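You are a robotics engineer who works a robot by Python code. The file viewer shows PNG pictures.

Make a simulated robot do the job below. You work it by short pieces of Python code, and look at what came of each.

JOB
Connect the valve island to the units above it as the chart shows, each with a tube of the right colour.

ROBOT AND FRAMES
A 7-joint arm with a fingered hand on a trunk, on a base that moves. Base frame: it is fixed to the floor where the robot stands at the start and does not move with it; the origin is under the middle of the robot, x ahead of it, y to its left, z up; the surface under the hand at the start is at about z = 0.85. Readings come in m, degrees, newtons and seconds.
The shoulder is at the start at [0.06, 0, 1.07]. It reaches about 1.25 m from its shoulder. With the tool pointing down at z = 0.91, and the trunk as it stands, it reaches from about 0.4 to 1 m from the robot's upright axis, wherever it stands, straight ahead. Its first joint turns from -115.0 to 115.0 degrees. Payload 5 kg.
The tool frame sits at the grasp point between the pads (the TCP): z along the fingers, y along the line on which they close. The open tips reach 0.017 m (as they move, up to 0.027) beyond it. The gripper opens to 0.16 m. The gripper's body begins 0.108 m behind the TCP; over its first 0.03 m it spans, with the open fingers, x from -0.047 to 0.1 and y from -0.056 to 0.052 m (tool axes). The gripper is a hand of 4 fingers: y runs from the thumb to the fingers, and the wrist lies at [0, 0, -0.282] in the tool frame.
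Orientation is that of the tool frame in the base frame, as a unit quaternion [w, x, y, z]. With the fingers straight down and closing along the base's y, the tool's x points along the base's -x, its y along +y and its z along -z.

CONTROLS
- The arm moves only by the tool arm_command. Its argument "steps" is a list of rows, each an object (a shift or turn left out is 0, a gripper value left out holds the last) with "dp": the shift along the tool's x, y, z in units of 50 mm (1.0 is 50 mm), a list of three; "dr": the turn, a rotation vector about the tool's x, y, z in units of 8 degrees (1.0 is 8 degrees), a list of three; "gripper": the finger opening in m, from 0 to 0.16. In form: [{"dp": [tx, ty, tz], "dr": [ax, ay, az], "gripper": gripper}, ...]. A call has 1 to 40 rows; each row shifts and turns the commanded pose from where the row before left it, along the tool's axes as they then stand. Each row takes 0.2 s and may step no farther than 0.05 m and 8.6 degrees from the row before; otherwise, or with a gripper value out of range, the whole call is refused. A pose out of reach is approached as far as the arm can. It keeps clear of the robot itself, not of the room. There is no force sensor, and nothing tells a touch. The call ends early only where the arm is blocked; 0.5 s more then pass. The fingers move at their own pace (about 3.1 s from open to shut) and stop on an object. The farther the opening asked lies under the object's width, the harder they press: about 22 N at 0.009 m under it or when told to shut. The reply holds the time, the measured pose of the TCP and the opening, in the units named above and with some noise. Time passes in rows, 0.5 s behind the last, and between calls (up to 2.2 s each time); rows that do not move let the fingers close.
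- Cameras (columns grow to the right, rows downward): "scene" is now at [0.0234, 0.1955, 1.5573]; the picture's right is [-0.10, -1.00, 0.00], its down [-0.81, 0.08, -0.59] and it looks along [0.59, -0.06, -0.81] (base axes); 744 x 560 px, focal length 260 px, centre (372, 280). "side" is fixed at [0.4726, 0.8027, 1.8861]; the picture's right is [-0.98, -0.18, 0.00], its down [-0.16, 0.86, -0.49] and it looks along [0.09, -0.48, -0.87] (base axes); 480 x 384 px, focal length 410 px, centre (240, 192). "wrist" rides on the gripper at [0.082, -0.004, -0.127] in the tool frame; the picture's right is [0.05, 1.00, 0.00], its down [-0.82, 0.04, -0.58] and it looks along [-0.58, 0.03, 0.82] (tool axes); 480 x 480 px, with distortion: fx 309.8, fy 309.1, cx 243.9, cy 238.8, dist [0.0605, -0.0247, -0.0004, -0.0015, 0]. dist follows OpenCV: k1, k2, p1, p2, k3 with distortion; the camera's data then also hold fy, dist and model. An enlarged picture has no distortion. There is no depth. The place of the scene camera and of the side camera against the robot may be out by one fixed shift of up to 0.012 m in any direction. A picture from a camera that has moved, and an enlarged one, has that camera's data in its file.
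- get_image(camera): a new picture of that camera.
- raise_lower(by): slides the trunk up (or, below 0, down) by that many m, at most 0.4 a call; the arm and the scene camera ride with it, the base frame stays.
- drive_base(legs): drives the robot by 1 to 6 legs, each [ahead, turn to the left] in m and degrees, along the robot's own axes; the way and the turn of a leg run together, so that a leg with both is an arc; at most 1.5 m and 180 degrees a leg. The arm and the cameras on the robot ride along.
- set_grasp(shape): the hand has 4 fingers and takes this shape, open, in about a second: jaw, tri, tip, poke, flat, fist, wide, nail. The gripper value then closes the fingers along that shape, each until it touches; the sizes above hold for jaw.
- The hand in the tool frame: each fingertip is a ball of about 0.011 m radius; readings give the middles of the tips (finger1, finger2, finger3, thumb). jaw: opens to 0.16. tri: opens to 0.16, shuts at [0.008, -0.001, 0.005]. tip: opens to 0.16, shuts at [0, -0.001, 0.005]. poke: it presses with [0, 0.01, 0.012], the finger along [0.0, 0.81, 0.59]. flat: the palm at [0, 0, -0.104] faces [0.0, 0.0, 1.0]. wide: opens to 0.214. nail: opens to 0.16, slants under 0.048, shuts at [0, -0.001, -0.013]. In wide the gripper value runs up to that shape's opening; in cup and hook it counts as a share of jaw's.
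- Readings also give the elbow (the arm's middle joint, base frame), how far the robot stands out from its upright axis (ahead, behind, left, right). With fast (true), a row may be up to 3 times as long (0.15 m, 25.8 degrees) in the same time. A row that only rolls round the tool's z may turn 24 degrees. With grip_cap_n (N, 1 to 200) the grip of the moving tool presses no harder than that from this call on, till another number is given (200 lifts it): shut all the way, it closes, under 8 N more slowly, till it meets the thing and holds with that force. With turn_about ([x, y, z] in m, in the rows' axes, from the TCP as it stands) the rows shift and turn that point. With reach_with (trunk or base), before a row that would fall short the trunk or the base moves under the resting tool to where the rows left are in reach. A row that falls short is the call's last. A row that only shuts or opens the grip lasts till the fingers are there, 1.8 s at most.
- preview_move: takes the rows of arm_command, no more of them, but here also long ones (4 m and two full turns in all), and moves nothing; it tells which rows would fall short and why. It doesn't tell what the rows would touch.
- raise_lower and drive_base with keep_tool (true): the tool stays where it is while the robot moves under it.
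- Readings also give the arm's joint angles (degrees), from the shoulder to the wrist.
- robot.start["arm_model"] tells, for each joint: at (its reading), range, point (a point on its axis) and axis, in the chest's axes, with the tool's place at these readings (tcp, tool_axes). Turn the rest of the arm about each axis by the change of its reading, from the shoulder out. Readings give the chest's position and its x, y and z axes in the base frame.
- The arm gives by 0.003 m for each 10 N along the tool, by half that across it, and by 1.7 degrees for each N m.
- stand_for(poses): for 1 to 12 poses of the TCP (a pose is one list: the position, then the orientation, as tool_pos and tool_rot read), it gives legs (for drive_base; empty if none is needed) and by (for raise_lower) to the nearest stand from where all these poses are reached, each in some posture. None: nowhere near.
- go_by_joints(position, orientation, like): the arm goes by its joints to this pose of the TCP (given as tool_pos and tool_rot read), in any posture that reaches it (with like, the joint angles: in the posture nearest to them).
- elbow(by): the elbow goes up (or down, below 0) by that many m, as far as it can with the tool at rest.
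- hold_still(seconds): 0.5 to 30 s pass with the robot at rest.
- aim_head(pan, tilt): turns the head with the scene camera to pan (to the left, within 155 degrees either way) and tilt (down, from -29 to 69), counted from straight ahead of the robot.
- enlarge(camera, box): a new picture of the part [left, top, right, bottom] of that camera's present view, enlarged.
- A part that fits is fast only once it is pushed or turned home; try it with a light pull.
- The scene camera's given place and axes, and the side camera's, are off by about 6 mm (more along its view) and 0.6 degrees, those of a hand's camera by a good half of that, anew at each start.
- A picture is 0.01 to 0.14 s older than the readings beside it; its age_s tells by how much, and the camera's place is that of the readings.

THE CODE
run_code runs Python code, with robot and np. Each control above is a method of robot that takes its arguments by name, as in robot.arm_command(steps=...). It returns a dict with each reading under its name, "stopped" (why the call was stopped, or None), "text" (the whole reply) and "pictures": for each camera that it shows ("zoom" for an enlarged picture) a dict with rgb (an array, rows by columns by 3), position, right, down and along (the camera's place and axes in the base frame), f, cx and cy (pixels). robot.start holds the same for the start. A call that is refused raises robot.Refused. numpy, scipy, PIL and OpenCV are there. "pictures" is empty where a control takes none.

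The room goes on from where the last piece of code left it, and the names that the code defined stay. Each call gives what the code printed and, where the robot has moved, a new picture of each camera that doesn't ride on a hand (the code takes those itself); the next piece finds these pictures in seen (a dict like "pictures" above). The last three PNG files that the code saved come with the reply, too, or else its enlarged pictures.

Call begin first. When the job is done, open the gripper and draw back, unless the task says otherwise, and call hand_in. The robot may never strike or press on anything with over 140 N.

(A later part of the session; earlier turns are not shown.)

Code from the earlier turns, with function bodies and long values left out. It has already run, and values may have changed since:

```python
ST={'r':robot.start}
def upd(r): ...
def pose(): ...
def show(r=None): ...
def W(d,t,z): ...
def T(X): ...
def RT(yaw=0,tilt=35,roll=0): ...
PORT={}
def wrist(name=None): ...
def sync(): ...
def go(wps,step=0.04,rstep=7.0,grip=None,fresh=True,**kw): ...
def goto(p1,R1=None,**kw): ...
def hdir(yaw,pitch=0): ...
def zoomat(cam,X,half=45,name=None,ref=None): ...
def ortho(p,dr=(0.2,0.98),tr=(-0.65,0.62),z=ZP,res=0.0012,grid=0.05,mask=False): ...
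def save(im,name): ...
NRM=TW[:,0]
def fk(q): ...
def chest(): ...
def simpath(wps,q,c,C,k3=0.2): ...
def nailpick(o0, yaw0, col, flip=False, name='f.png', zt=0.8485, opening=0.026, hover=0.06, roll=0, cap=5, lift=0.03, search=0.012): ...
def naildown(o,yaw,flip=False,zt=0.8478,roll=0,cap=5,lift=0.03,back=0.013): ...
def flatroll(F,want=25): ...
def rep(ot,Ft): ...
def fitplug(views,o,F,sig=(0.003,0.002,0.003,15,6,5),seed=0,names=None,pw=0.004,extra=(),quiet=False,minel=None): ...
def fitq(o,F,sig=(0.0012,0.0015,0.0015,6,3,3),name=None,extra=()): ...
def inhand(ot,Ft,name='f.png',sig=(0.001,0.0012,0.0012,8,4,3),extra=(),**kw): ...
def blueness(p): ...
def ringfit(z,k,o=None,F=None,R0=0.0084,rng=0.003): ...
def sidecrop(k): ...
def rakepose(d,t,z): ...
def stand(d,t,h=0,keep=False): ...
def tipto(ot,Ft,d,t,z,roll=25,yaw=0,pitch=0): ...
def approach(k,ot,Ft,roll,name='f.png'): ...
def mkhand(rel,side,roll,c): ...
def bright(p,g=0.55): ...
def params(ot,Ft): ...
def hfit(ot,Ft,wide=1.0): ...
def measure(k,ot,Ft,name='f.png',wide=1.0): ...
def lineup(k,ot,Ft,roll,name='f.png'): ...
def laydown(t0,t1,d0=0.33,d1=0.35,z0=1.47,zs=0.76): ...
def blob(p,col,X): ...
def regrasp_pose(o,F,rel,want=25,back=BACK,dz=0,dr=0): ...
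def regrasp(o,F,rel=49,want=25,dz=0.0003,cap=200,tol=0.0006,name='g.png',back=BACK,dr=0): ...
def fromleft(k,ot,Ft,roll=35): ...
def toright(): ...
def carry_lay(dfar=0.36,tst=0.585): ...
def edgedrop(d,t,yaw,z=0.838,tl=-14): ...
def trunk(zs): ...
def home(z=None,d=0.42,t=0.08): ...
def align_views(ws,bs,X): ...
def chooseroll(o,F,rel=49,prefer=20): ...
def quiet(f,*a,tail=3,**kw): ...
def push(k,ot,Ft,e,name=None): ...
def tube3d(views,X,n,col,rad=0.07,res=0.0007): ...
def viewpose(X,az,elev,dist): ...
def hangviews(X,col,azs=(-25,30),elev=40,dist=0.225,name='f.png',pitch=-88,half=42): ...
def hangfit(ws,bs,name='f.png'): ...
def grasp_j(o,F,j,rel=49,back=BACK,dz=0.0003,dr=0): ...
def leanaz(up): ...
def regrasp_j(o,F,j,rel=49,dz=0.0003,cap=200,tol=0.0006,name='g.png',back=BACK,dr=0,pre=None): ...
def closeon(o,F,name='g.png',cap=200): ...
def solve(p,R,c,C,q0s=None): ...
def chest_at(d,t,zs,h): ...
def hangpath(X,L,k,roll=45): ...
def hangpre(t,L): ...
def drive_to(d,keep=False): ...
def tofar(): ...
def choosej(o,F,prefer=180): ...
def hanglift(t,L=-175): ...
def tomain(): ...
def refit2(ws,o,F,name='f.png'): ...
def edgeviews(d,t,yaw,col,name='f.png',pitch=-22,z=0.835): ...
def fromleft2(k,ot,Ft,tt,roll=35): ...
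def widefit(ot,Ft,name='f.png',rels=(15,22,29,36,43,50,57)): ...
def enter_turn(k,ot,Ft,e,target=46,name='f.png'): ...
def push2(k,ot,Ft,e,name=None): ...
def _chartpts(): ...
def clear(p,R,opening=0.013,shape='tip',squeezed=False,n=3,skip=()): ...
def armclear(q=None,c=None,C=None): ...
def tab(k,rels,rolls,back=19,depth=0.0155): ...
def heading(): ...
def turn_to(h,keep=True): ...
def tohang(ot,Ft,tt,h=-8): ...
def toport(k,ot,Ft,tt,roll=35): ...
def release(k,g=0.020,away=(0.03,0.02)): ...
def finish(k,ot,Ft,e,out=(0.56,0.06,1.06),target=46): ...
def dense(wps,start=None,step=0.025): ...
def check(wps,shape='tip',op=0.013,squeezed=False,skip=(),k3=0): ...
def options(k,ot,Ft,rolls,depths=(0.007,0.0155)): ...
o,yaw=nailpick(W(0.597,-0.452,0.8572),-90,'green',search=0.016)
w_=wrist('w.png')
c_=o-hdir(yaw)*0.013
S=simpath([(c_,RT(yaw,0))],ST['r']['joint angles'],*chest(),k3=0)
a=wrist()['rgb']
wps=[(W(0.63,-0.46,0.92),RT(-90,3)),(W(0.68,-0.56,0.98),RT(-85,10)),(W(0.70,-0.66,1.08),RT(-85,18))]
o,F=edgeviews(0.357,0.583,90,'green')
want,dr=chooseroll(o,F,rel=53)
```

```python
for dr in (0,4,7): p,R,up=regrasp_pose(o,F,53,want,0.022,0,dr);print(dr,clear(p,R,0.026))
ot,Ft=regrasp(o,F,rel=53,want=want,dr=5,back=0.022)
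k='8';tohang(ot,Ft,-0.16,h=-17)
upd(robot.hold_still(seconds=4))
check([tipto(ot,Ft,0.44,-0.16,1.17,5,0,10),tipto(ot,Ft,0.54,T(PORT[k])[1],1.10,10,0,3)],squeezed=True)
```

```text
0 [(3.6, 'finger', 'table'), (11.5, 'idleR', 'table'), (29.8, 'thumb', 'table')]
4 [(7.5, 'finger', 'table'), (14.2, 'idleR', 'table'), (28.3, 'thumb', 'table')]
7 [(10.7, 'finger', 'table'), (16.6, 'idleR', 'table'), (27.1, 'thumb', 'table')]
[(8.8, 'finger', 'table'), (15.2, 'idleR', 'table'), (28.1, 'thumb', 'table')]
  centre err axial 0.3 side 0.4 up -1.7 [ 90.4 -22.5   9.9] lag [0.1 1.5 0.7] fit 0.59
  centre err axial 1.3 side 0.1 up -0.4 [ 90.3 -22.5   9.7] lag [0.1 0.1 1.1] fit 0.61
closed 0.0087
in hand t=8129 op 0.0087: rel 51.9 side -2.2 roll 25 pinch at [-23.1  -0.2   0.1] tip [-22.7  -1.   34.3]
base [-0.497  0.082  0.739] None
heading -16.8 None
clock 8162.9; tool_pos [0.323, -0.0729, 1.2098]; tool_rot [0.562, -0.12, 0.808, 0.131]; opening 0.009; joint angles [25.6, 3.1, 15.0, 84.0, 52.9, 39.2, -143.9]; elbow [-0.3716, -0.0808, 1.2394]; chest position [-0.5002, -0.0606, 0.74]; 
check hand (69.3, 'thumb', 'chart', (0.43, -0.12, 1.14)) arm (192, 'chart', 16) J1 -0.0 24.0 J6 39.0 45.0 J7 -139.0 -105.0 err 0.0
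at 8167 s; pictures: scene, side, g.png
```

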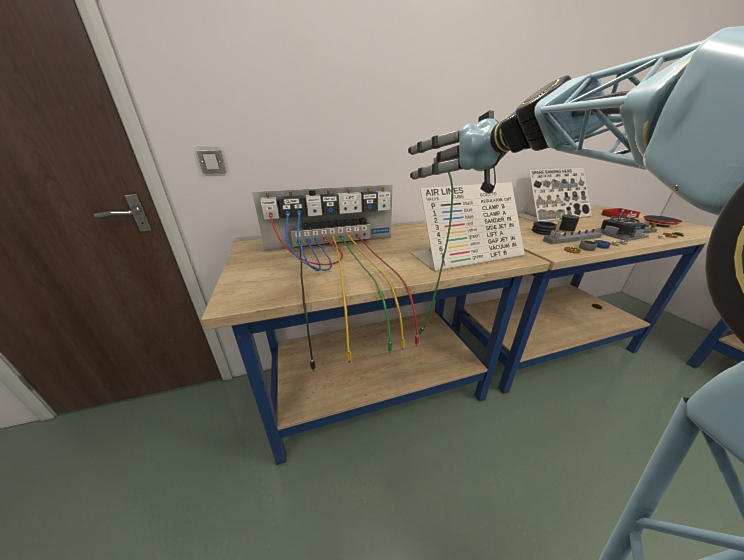

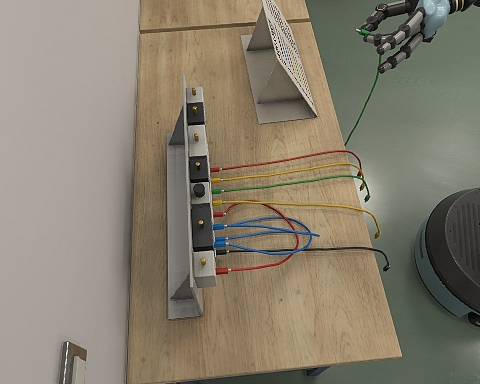

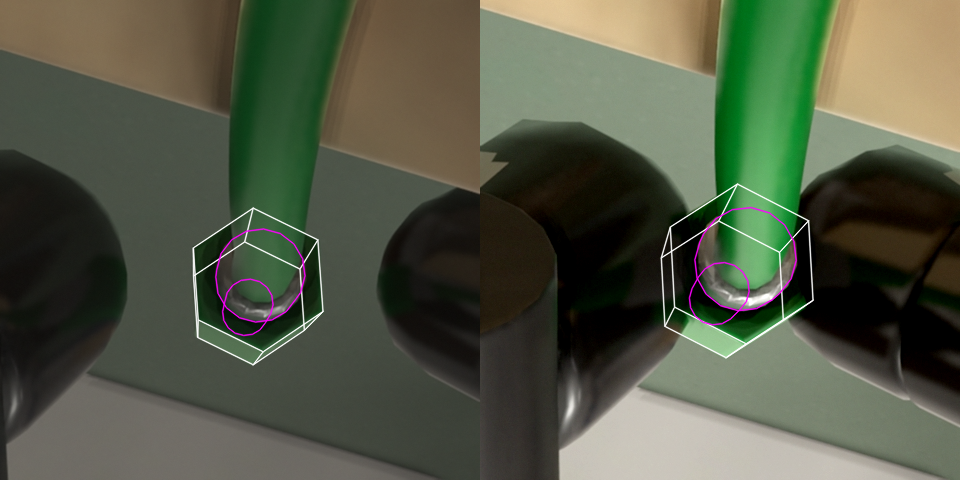

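```python
ot,Ft=toport(k,ot,Ft,-0.16,roll=20)
options(k,ot,Ft,(17,20,22,24))
```

```text
[(270, 'chart', 16), (359, 'table')]
base [-0.308  0.025  0.74 ] None
[(6, 36, -113, 36, 0.0), (4, 27, -118, 27, 0.0), (8, 25, -124, 25, 0.0)] [(45.7, 'wrist', 'chart')] [(112, 'chart', 16), (75, 'chart', 16), (45, 'chart', 15)]
clock 8186.2; tool_pos [0.6074, 0.1266, 0.9167]; tool_rot [0.407, -0.069, 0.882, 0.225]; opening 0.0091; joint angles [9.4, 21.2, 20.3, 89.6, 40.3, 24.7, -123.6]; elbow [-0.0264, -0.091, 1.1937]; chest position [-0.3032, -0.0622, 0.7406]; 
[(47, 'chart', 15), (145, 'table')]
[(np.float64(0.66), 43), (np.float64(0.63), 50), (np.float64(0.55), 36), (np.float64(0.48), 57), (np.float64(0.38), 29), (np.float64(0.33), 15), (np.float64(0.29), 22)]
in hand t=8186 op 0.0091: rel 44.0 side -2.5 roll 24 pinch at [-22.9  -0.3   0.4] tip [-26.1  -1.   31. ]
17 [((2.5, 'idleF', 'island'), 16.6, (21, 'chart', 15)), ((-3.9, 'idleF', 'island'), 8.1, (22, 'chart', 15))]
20 [((4.9, 'idleF', 'island'), 11.1, (16, 'chart', 15)), ((0.1, 'idleF', 'island'), 8.1, (14, 'chart', 15))]
22 [((4.6, 'wrist', 'chart'), 4.6, (-3, 'chart', 15)), ((0.3, 'idleF', 'coils'), 4.7, (9, 'chart', 15))]
24 [((-1.8, 'wrist', 'chart'), -1.8, (-7, 'chart', 15)), ((-1.5, 'wrist', 'chart'), -1.5, (3, 'chart', 15))]
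at 8187 s; pictures: scene, side, w.png, f.png
```

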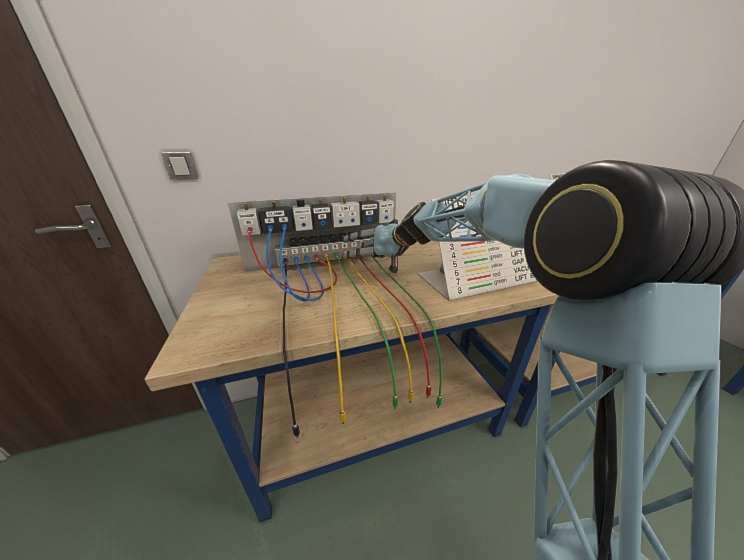

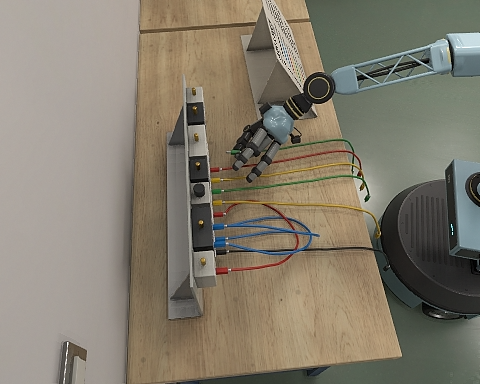

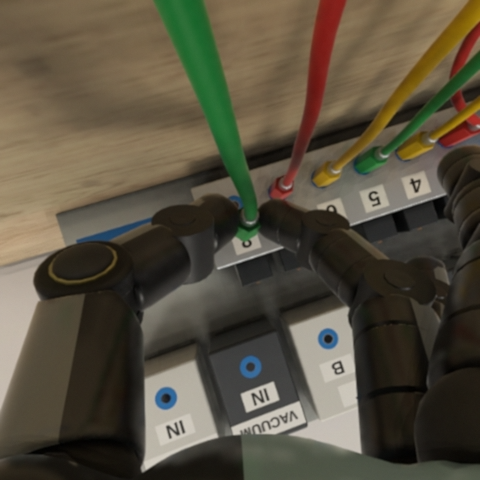

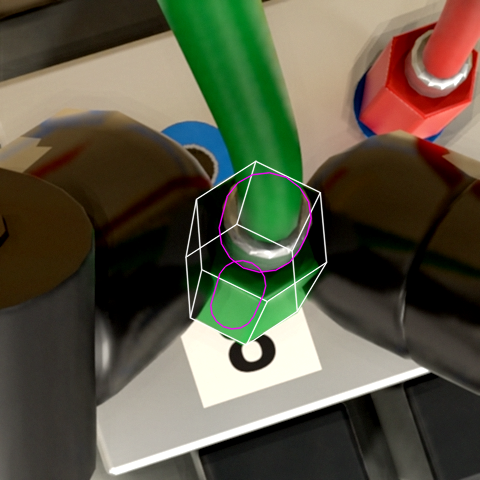

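```python
ot,Ft,e=lineup(k,ot,Ft,19);show();print(armclear(),clear(*pose(),squeezed=True));zoomat('side',W(0.5,-0.14,1.08),45,'s.png');wrist('w.png')
```

```text
clear [(-0.7, 'idleF', 'island'), (1.4, 'idleF', 'coils')] [(9.7, 'thumb', 'island')]
 tip [-8.3 -1.5  0.8] yp [ 0.  -1.3] ring [ 0.4 -0. ] 35 0.68 lag [ 1.6 -1.1  0.6] fit 0.68 rel 43.5 side -2.5 up 0.3
 tip [-4.8 -0.3  0.4] yp [-0.1 -1.2] ring [0.3 0.3] 32 0.71 lag [ 0.4 -1.4  1.4] fit 0.69 rel 43.5 side -2.5 up 0.3
 tip [-5.  -0.3  0.5] yp [-0.2 -1. ] ring [0.5 0.5] 33 0.7 lag [ 0.1 -1.5  1.8] fit 0.69 rel 43.4 side -2.5 up 0.3
 tip [-4.4  0.6  0.2] yp [-0.3 -1. ] ring [-0.3  0.7] 32 0.72 lag [ 0.7 -1.5  2.1] fit 0.69 rel 43.4 side -2.6 up 0.3
 tip [-4.6 -0.2 -0. ] yp [-0.3 -1. ] ring [-0.2  0.1] 35 0.72 lag [ 0.5 -1.8  1.5] fit 0.69 rel 43.4 side -2.5 up 0.3
clock 8194.7; tool_pos [0.6493, 0.1407, 0.8986]; tool_rot [0.334, -0.086, 0.915, 0.21]; opening 0.009; joint angles [0.5, 29.0, 11.3, 74.8, 27.0, 38.4, -109.5]; elbow [0.0358, -0.0611, 1.1569]; chest position [-0.3031, -0.0622, 0.7405]; 
[(17, 'chart', 15), (141, 'units')] [(13.6, 'idleF', 'island'), (15.2, 'wrist', 'chart'), (19.9, 'idleF', 'coils')]
at 8195 s; pictures: scene, side, f.png, s.png, w.png
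```

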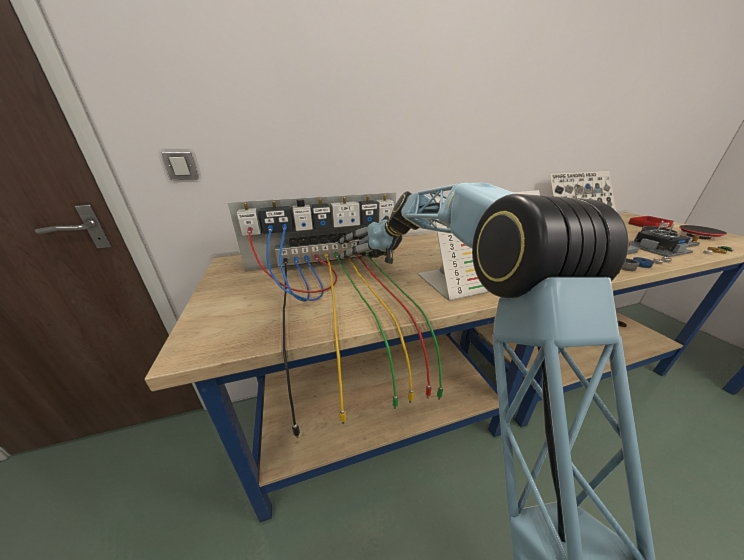

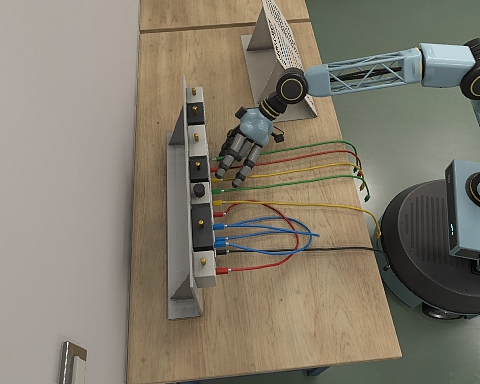

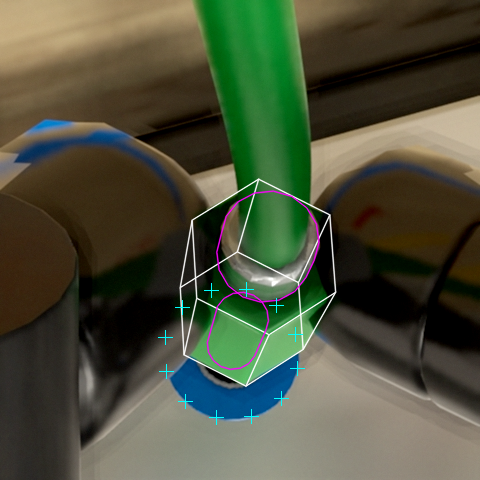

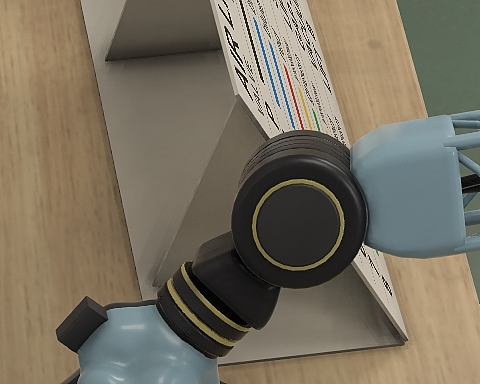

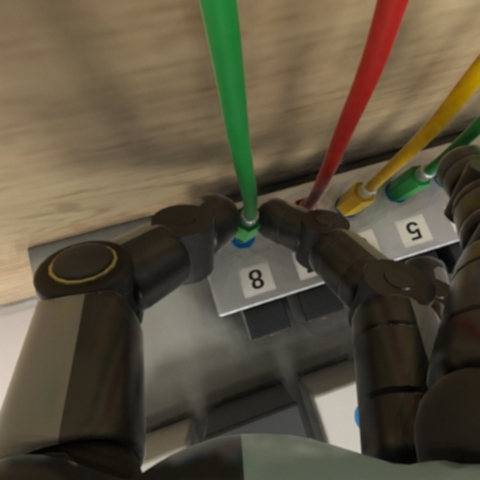

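```python
ot,Ft,e,ok=enter_turn(k,ot,Ft,e,52);print(armclear(),clear(*pose(),squeezed=True))
if ok: ot,Ft,ok=push2(k,ot,Ft,e,'f.png');print(ST['r']['fingertips'])
if ok:
    release(k,g=0.018);print(armclear());go([(W(0.57,0.0,1.06),RT(0,35,5))],step=0.025);z=zoomat('side',PORT[k]-NRM*0.02,32,'s.png');wrist('w.png')
```

```text
tip [4.  0.2 0.1] yp [ 0.  -0.2] ring [1.1 1.1] 30 0.72 lag [ 0.5 -0.4  2.1] fit 0.70 rel 42.6 side -2.1 up 0.4
 tip [ 8.2  0.4 -0.1] yp [ 0.4 -0.8] ring [-0.5 -0.7] 29 0.69 lag [ 1.2 -2.1  0.5] fit 0.70 rel 43.3 side -2.0 up 0.3
 tip [8.9 0.3 0.1] yp [-0.2  0.9] ring [-0.3  1.1] 26 0.66 lag [ 1.9 -1.5  1.5] fit 0.70 rel 45.4 side -2.1 up 0.3
 tip [ 9.  -0.1  1.4] yp [-0.5  1.4] ring [0. 0.] 0 0 lag [ 2.1 -1.3  1.2] fit 0.70 rel 48.7 side -1.8 up 0.3
 tip [ 7.4 -0.1  0.5] yp [-0.5  2.4] ring [0.7 0.3] 21 0.67 lag [ 0.5 -0.7 -0. ] fit 0.70 rel 51.1 side -1.7 up 0.2
[(31, 'chart', 15), (120, 'table')] [(7.8, 'idleF', 'island'), (12.3, 'idleF', 'coils'), (16.4, 'thumb', 'island')]
 tip [8.9 0.1 0.6] yp [-0.   0.9] ring [ 0.8 -0.2] 16 0.68 lag [-0.9 -0.6 -0.3] fit 0.70 rel 52.5 side -1.7 up 0.2
 tip [11.2  0.7  1.4] yp [-0.   0.6] ring [0. 0.] 0 0 lag [-1.7 -0.9  0.4] fit 0.69 rel 52.6 side -1.7 up 0.1
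 tip [11.3  0.4  2.3] yp [0.7 0.2] ring [0. 0.] 0 0 lag [-3.7 -1.7  1.3] fit 0.66 rel 53.3 side -1.1 up 0.0
 tip [14.4  0.6  1.2] yp [0.9 0.1] ring [0. 0.] 0 0 lag [-2.5 -1.9  0.3] fit 0.66 rel 53.4 side -1.0 up 0.1
 tip [15.8  0.6  1. ] yp [0.6 0.4] ring [-0.1 -0.5] 8 0.69 lag [-3.2 -2.1 -0.6] fit 0.69 rel 53.0 side -1.2 up 0.1
 tip [16.3  0.6  0.9] yp [0.5 0.4] ring [-0.1 -0.6] 10 0.69 lag [-4.7 -2.4 -0.9] fit 0.68 rel 53.0 side -1.2 up 0.1
seated
[[0.0303, 0.0953, 0.0044], [-0.0003, 0.0137, 0.0051], [-0.0294, 0.0983, 0.0033], [0.0002, -0.015, 0.0028]]
pull lag 1.2 came back 0.6
[(31, 'chart', 15), (131, 'table')]
[(44, 'chart', 15), (151, 'table')]
at 8217 s; pictures: scene, side, f.png, s.png, w.png
```

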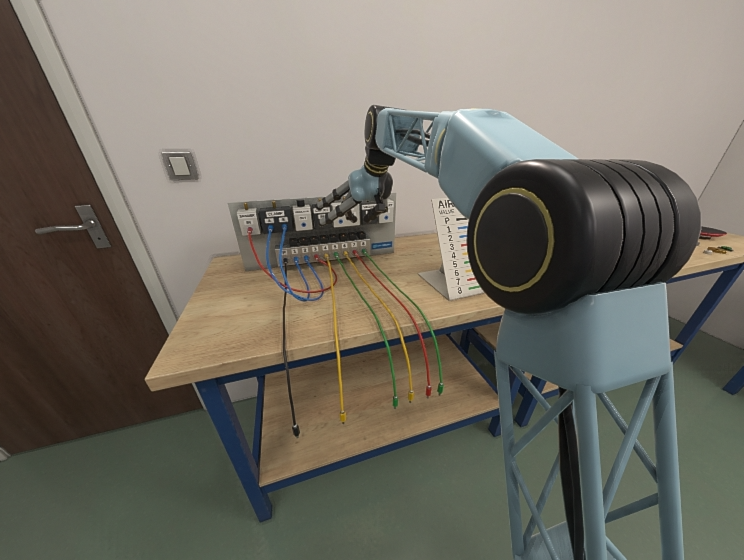

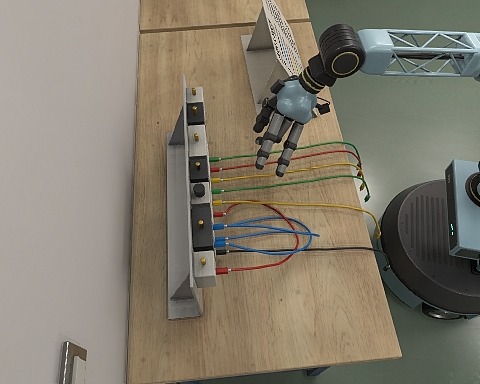

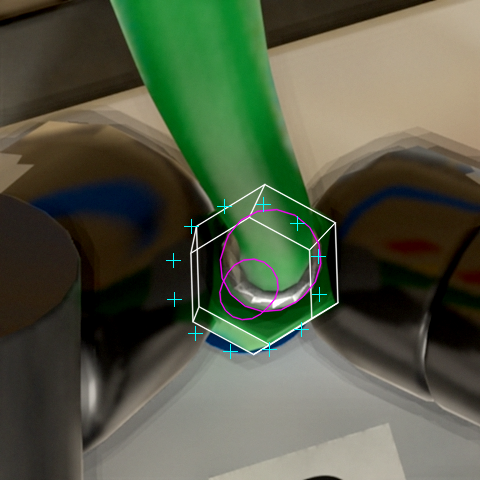

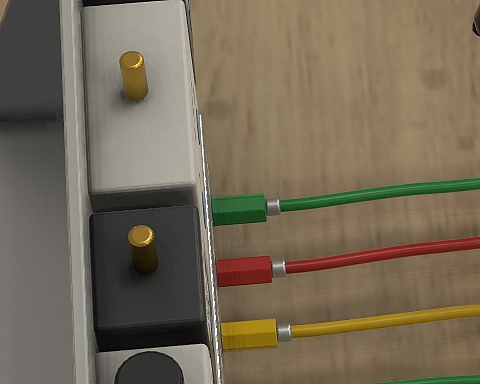

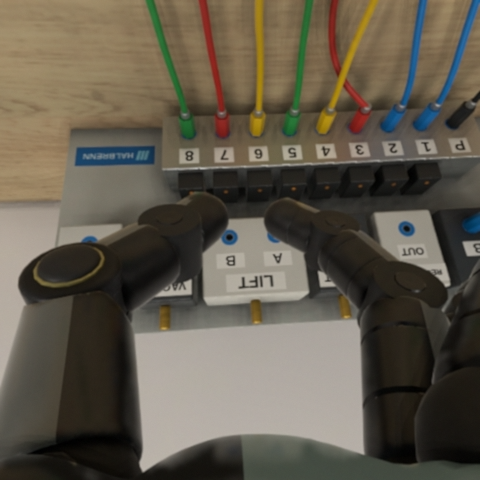

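```python
goto(W(0.40,-0.02,1.14),RT(0,20));upd(robot.elbow(by=0.05));sync()
upd(robot.drive_base(legs=[[-0.43,0],[0,float(-heading())]]));sync();print(T(chest()[0]),heading())
sc=robot.get_image(camera='scene')['pictures']['scene'];zoomat('scene',W(0.2,0.08,0.76),85,'s.png')
ws,bs=hangviews(W(0.2,0.272,0.69),'black',half=55);print(bs)
o,F=hangfit(ws,bs);o,F=refit2(ws,o,F);j,dr,L=choosej(o,F)
```

```text
[-0.7206  0.1505  0.7404] 0.033810190448025565
clock 8229.4; tool_pos [0.0718, 0.2748, 0.733]; tool_rot [0.121, -0.391, 0.911, 0.052]; opening 0.0599; joint angles [5.7, 32.9, 15.5, 80.0, -2.8, 54.2, -112.4]; elbow [-0.3789, 0.0266, 1.1346]; chest position [-0.7338, -0.0572, 0.7405]; 
[array([190.0843, 221.3035]), array([183.66  , 183.4179])]
blob [0.2015 0.2617 0.6813] [0. 0.]
hang fit [0.2014 0.2618 0.6716] axis [ 0.0047  0.0003 -1.    ] 0.43
refit [0.2013 0.2619 0.6718] [168.2 -90.  -13.1] [0.0002 0.0002] 0.45
lean choice (0, -12, 163)
at 8229 s; pictures: scene, side, s.png, f.png
```

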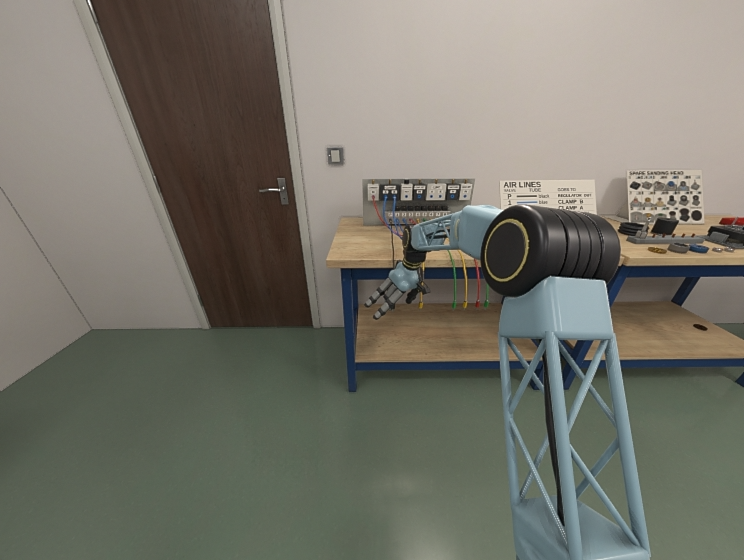

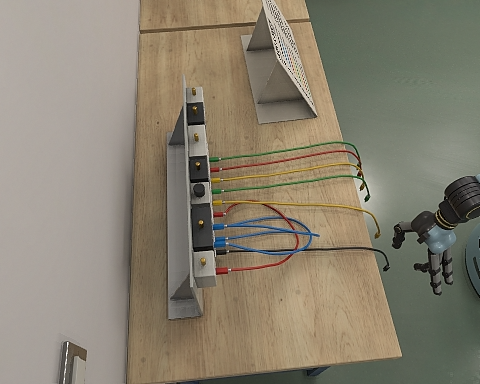

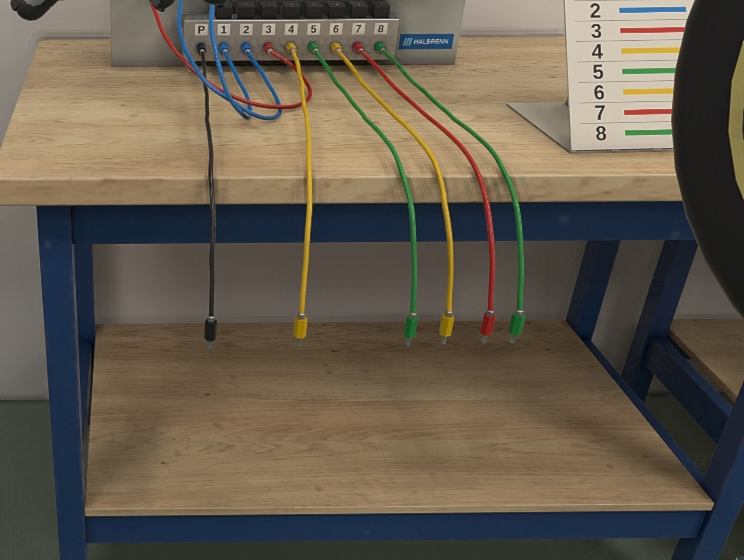

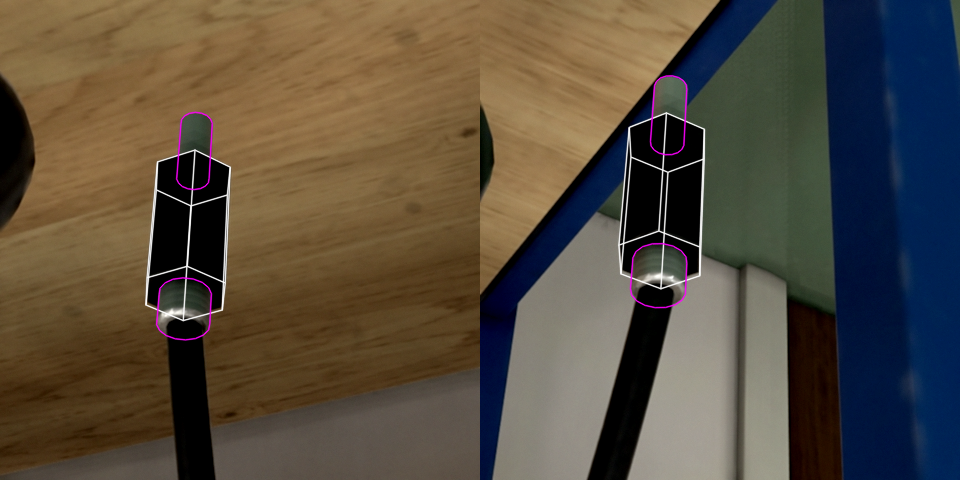

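```python
def simgrasp(o,F,j,dr,t):
    p,R,up=grasp_j(o,F,j,dr=dr);L=leanaz(up);wps=hangpre(t,L)+[(p-R[:,2]*0.035+up*0.045,R),(p,R)]
    S=simpath(wps,ST['r']['joint angles'],*chest(),k3=0);Q=np.array([s[0] for s in S]);print('dr',dr,'L',round(L),'J1',Q[:,0].min(),Q[:,0].max(),'J5',Q[-2:,4],'J6',Q[-2:,5],'J7',Q[-2:,6]);return Q[:,6].max(),L
for dr in (0,-6,-12,-16): simgrasp(o,F,0,dr,0.25)
m,L=simgrasp(o,F,0,-12,0.25)
if m<166: o,F=regrasp_j(o,F,0,pre=hangpre(0.25,L),dr=-12)
```

```text
dr 0 L 151 J1 -48.0 -3.0 J5 [-19. -16.] J6 [29. 28.] J7 [153. 148.]
dr -6 L 157 J1 -47.0 -3.0 J5 [-17. -14.] J6 [24. 23.] J7 [145. 140.]
dr -12 L 163 J1 -44.0 -3.0 J5 [-14. -11.] J6 [19. 19.] J7 [136. 131.]
dr -16 L 167 J1 -42.0 -3.0 J5 [-11.  -8.] J6 [17. 17.] J7 [128. 124.]
dr -12 L 163 J1 -44.0 -3.0 J5 [-14. -11.] J6 [19. 19.] J7 [136. 131.]
[(92.9, 'cam', 'table'), (94.7, 'thumb', 'under'), (109.3, 'finger', 'under')]
clock 8242.6; tool_pos [0.1167, 0.309, 0.694]; tool_rot [0.002, 0.937, -0.003, 0.35]; opening 0.0279; joint angles [-21.8, 32.6, -11.1, 93.4, -38.1, 23.0, 152.3]; elbow [-0.4315, 0.1396, 1.1387]; chest position [-0.7339, -0.0571, 0.7403]; 
  centre err axial -1.6 side 1.2 up -0.6 [ 48.8  -0.2 -18.4] lag [ 0.6  0.8 -0.7] fit 0.61
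  centre err axial 0.1 side 0.5 up -0.3 [ 48.8  -0.1 -18.3] lag [-0.8  1.8 -0.3] fit 0.61
at 8243 s; pictures: scene, side, g.png
```

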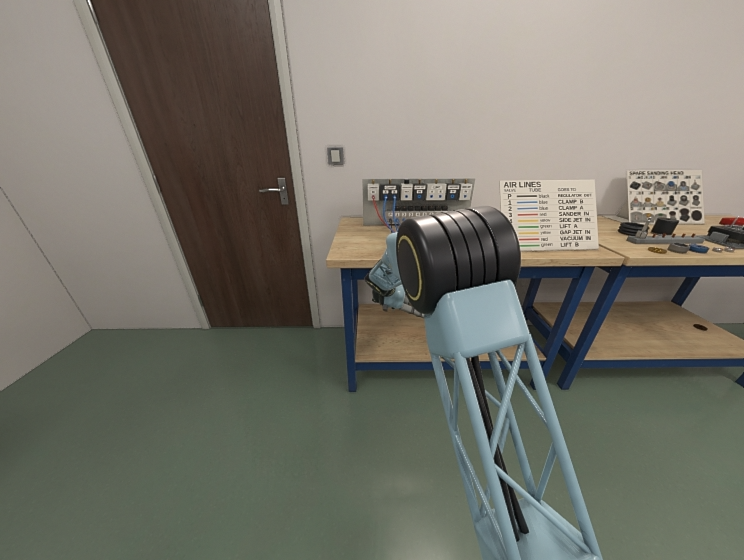

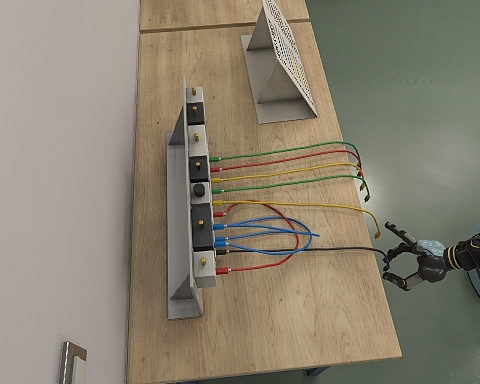

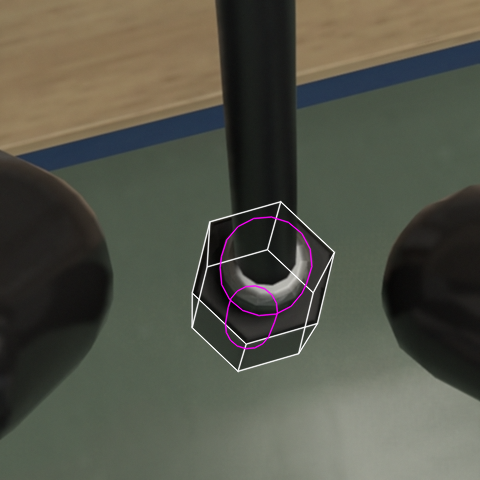

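```python
ot,Ft=closeon(o,F)
hanglift(0.18,L=-185)
ot,Ft,_,_,_=hfit(ot,Ft,1.2);rep(ot,Ft)
k='REG';tk=T(PORT[k])[1]
wps=[tipto(ot,Ft,0.29,0.12,1.02,0,-130,-25),tipto(ot,Ft,0.40,0.07,1.06,0,-85,-10),tipto(ot,Ft,0.52,0.08,1.08,10,-40,-5),tipto(ot,Ft,0.59,0.12,1.06,35,-5,0),tipto(ot,Ft,0.63,tk-0.015,1.03,50,0,0),tipto(ot,Ft,0.675,tk-0.003,1.018,50)]
assert check(wps,squeezed=True)>15
go(wps,step=0.022,rstep=5);show();wrist('w.png')
ot,Ft,e=lineup(k,ot,Ft,50);show()
```

```text
closed 0.0102
in hand t=8244 op 0.0102: rel 47.6 side -3.7 roll -30 pinch at [-19.3  -1.4   0.4] tip [-22.1  -0.5  29.9]
fit 0.55
base [-0.518  0.15   0.74 ] None
base [-0.267  0.15   0.739] None
clock 8260.7; tool_pos [0.1674, 0.2341, 1.0092]; tool_rot [0.008, 0.973, 0.227, -0.042]; opening 0.0092; joint angles [6.4, -5.1, 9.6, 94.2, 0.4, 95.7, 83.0]; elbow [-0.2452, 0.0923, 1.2416]; chest position [-0.2987, 0.0692, 0.7391]; 
in hand t=8261 op 0.0092: rel 48.1 side -3.1 roll -30 pinch at [-19.3  -0.7   0.2] tip [-21.9  -0.8  30. ]
check hand (43.7, 'idleF', 'units', (0.64, 0.16, 1.02)) arm (155, 'chart', 15) J1 1.0 29.0 J6 37.0 110.0 J7 -120.0 77.0 err 0.0
clock 8271.0; tool_pos [0.569, 0.3324, 1.0182]; tool_rot [0.319, 0.031, 0.836, 0.445]; opening 0.0086; joint angles [23.3, 18.6, 14.3, 85.7, 65.4, 43.4, -118.7]; elbow [-0.0452, 0.0714, 1.1979]; chest position [-0.2989, 0.0691, 0.7386]; 
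clear [(7.0, 'idleF', 'units'), (7.0, 'thumb', 'units')] [(7.0, 'thumb', 'units')]
 tip [-11.   -2.2   1.1] yp [-0.2 -1. ] ring [0.3 0.6] 20 0.76 lag [-1.  -1.7  1.3] fit 0.62 rel 48.1 side -2.5 up 0.7
 tip [-3.5  0.2  0.5] yp [-0.4 -1. ] ring [ 0.4 -1. ] 25 0.74 lag [-1.  -1.2  0.3] fit 0.60 rel 47.8 side -2.7 up 0.7
clock 8273.0; tool_pos [0.5942, 0.3417, 1.017]; tool_rot [0.311, 0.04, 0.841, 0.44]; opening 0.0086; joint angles [21.0, 21.7, 13.2, 80.7, 61.2, 43.1, -113.1]; elbow [-0.0189, 0.0768, 1.1899]; chest position [-0.2988, 0.0692, 0.7386];
at 8273 s; pictures: scene, side, g.png, w.png, f.png
```

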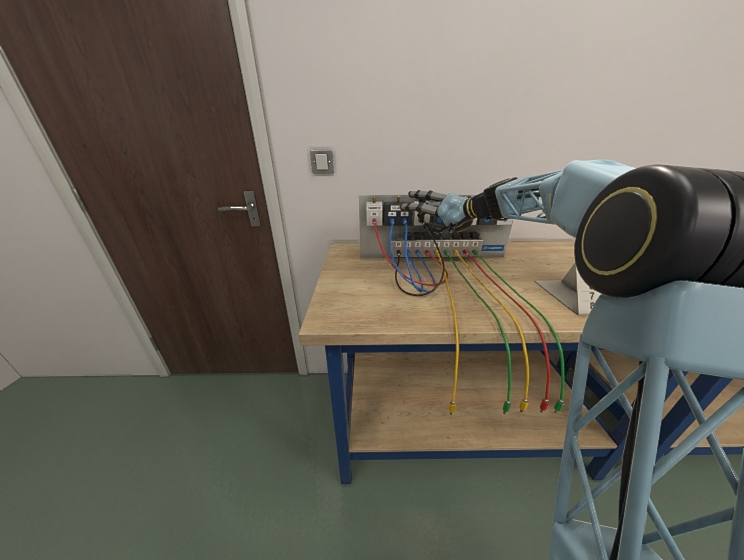

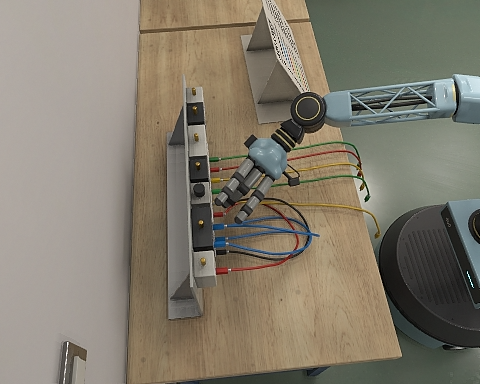

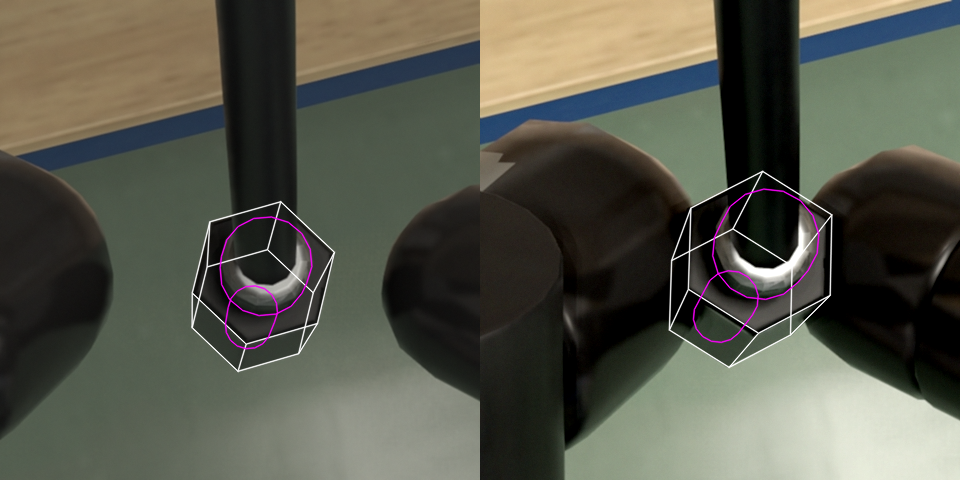

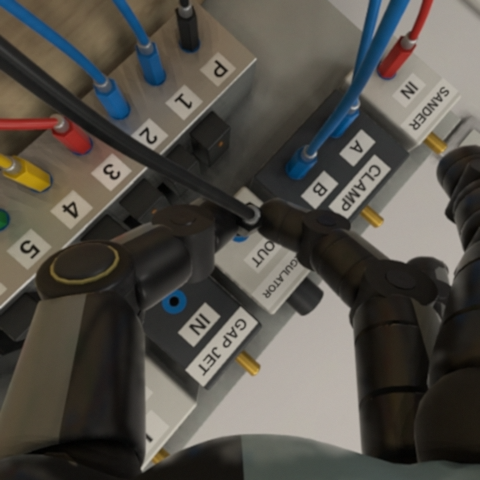

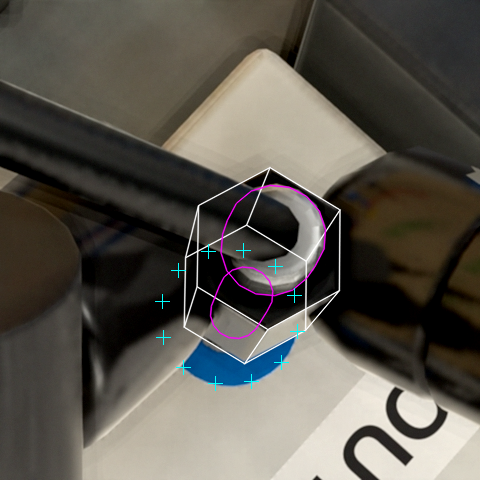

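```python
ot,Ft,ok=push(k,ot,Ft,e,'f.png')
if ok:
    release(k,away=(0.025,0.04));go([(W(0.58,0.08,1.14),RT(0,40,25))],step=0.02);z=zoomat('side',PORT[k]-NRM*0.02,32,'s.png');wrist('w.png')
```

```text
tip [5.  0.1 0.2] yp [-0.2 -2.1] ring [ 0.  -1.5] 20 0.51 lag [-0.1 -1.8  0.3] fit 0.61 rel 48.6 side -3.2 up 0.7
 tip [7.5 0.2 0.2] yp [-0.1 -1.4] ring [0.9 0.2] 22 0.54 lag [-0.6 -0.8  2.3] fit 0.61 rel 48.3 side -2.6 up 0.7
 tip [9.1 0.  0.2] yp [-0.  -0.8] ring [ 0.3 -0.5] 21 0.6 lag [-2.  -1.7  1.7] fit 0.62 rel 48.0 side -2.2 up 0.7
 tip [9.7 0.  0.3] yp [-0.  -0.5] ring [ 0.7 -0.3] 21 0.6 lag [-3.3 -1.2  2.1] fit 0.61 rel 47.8 side -2.0 up 0.7
 tip [11.8  0.2  0.2] yp [-0.6 -0.1] ring [ 0.4 -0.4] 21 0.6 lag [-3.  -1.1  1.7] fit 0.60 rel 47.0 side -2.0 up 0.7
 tip [12.2  0.   0.2] yp [-0.  -0.7] ring [ 1.3 -1. ] 20 0.58 lag [-4.6 -0.6  1.5] fit 0.60 rel 47.9 side -2.1 up 0.7
 tip [15.6  0.2  0.2] yp [-0.  -0.1] ring [2.  0.6] 20 0.6 lag [-3.5  0.4  2.9] fit 0.59 rel 47.5 side -1.7 up 0.7
 tip [16.7  0.1  0.1] yp [-0.  -0.8] ring [ 0.4 -1.9] 16 0.61 lag [-4.3 -1.3  0.8] fit 0.58 rel 47.9 side -2.2 up 0.7
 tip [16.9  0.2  0.1] yp [-0.4 -0.1] ring [ 0.4 -1.8] 16 0.56 lag [-6.1 -1.   0.8] fit 0.58 rel 47.1 side -1.9 up 0.7
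seated
pull lag 1.3 came back 1.6
[(145, 'chart', 15), (145, 'units')]
at 8287 s; pictures: scene, side, f.png, s.png, w.png
```

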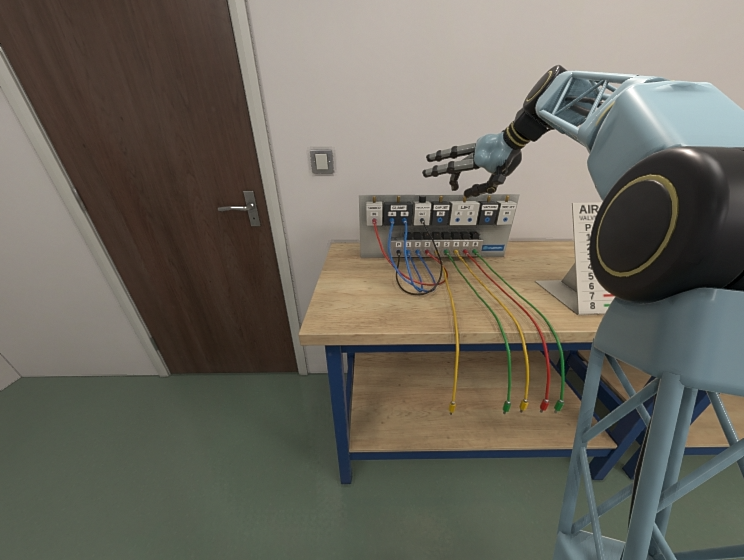

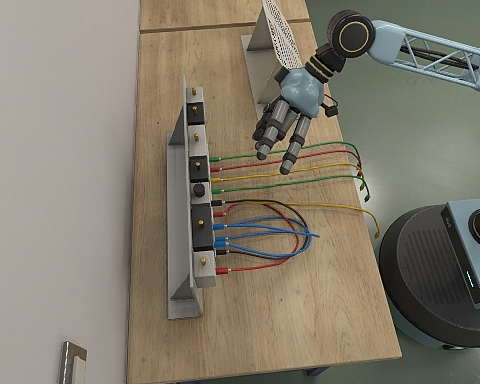

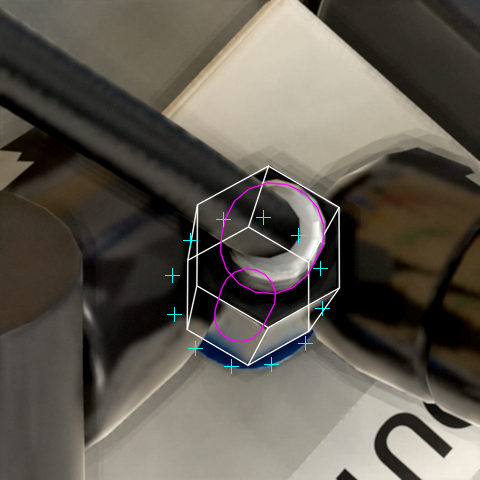

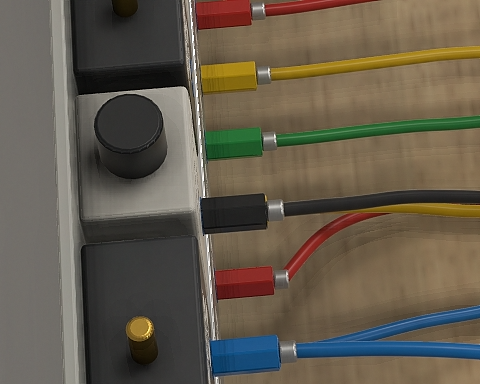

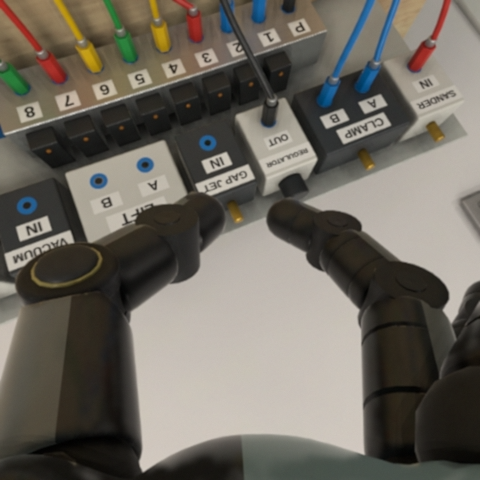

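```python
def hanglook(X,col,prefer=176):
    ws,bs=hangviews(X,col,azs=(-15,35),dist=0.26,half=50);o,F=hangfit(ws,bs);o,F=refit2(ws,o,F)
    print([round(leanaz(grasp_j(o,F,j)[2])) for j in range(6)]);return o,F
go([(W(0.36,0.1,1.18),RT(0,20))]);upd(robot.elbow(by=0.05));sync()
stand(-0.72,0.02,-2)
zoomat('scene',W(0.2,0.0,0.76),70,'s.png')
o,F=hanglook(W(0.2,-0.022,0.685),'yellow')
```

```text
[[0.0, 16.18], [-0.47, 0.0], [0.0, -18.05]]
stand [-0.721   0.0181  0.7398] -1.9 None tool [-0.0944 -0.051   1.1802]
clock 8302.5; tool_pos [0.1397, -0.0295, 0.7526]; tool_rot [0.117, -0.429, 0.894, 0.057]; opening 0.059; joint angles [23.1, 32.3, 23.1, 80.1, -2.5, 58.5, -130.3]; elbow [-0.3394, -0.1958, 1.14]; chest position [-0.6972, -0.1844, 0.7398]; 
blob [ 0.2065 -0.0258  0.6837] [0.0003 0.0003]
hang fit [ 0.2065 -0.0255  0.6739] axis [ 0.0102  0.003  -0.9999] 0.51
refit [ 0.2065 -0.0255  0.6739] [  15.6  -89.4 -120.8] [0.0002 0.0002] 0.51
[106, 46, 346, 286, 226, 166]
at 8303 s; pictures: scene, side, s.png, f.png
```

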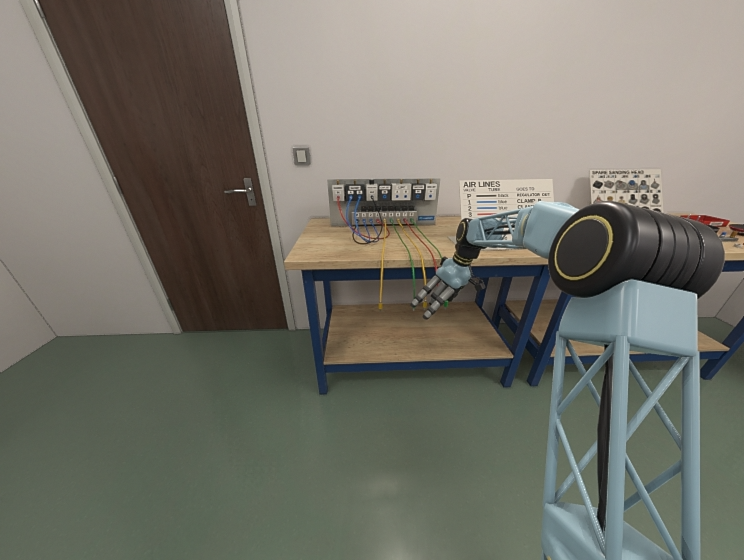

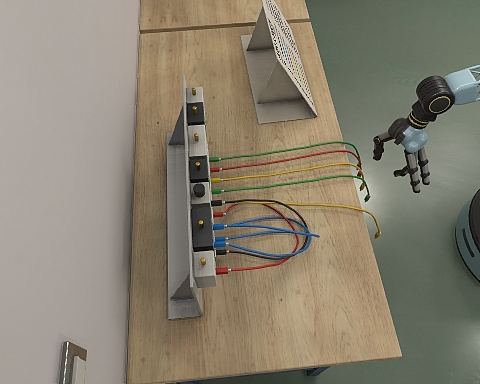

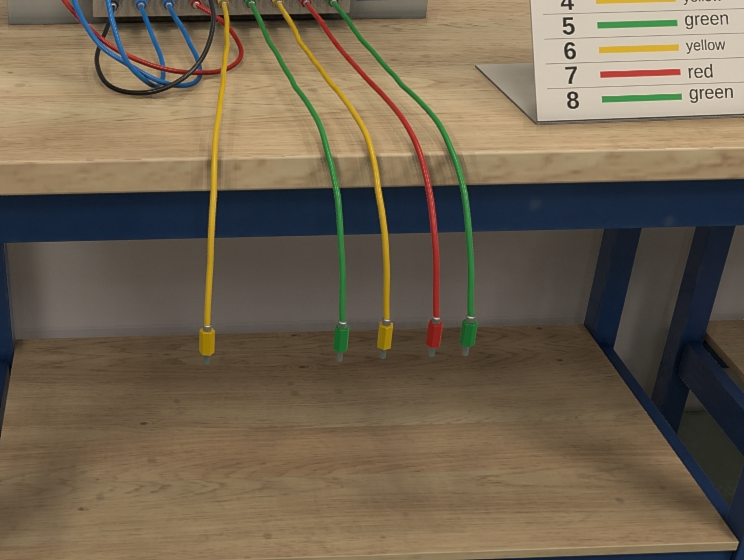

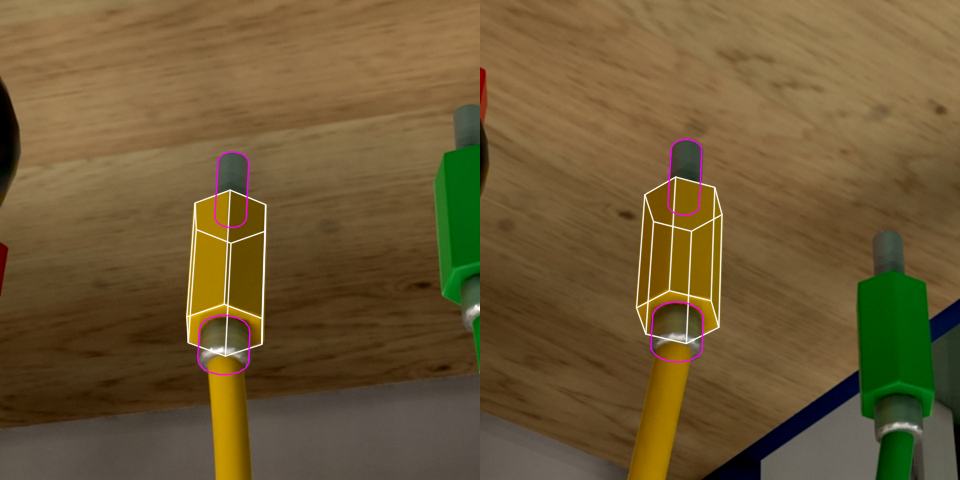

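```python
dr=-6;m,L=simgrasp(o,F,5,dr,-0.02)
o,F=regrasp_j(o,F,5,pre=hangpre(-0.02,L),dr=dr);wrist('w.png')
```

```text
dr -6 L 172 J1 -15.0 11.0 J5 [6. 8.] J6 [10. 12.] J7 [92. 90.]
[(91.4, 'cam', 'table'), (93.8, 'thumb', 'under'), (100.7, 'finger', 'under')]
clock 8313.9; tool_pos [0.2002, 0.0321, 0.6969]; tool_rot [-0.026, 0.933, 0.069, 0.353]; opening 0.0281; joint angles [-9.6, 30.1, -12.4, 97.5, 7.7, 11.7, 90.1]; elbow [-0.3732, -0.0598, 1.1508]; chest position [-0.6972, -0.1844, 0.7398]; 
  centre err axial 0.1 side 0.2 up -0.0 [48.2 -0.  33.8] lag [-1.5 -0.4  0.1] fit 0.63
at 8315 s; pictures: scene, side, g.png, w.png
```

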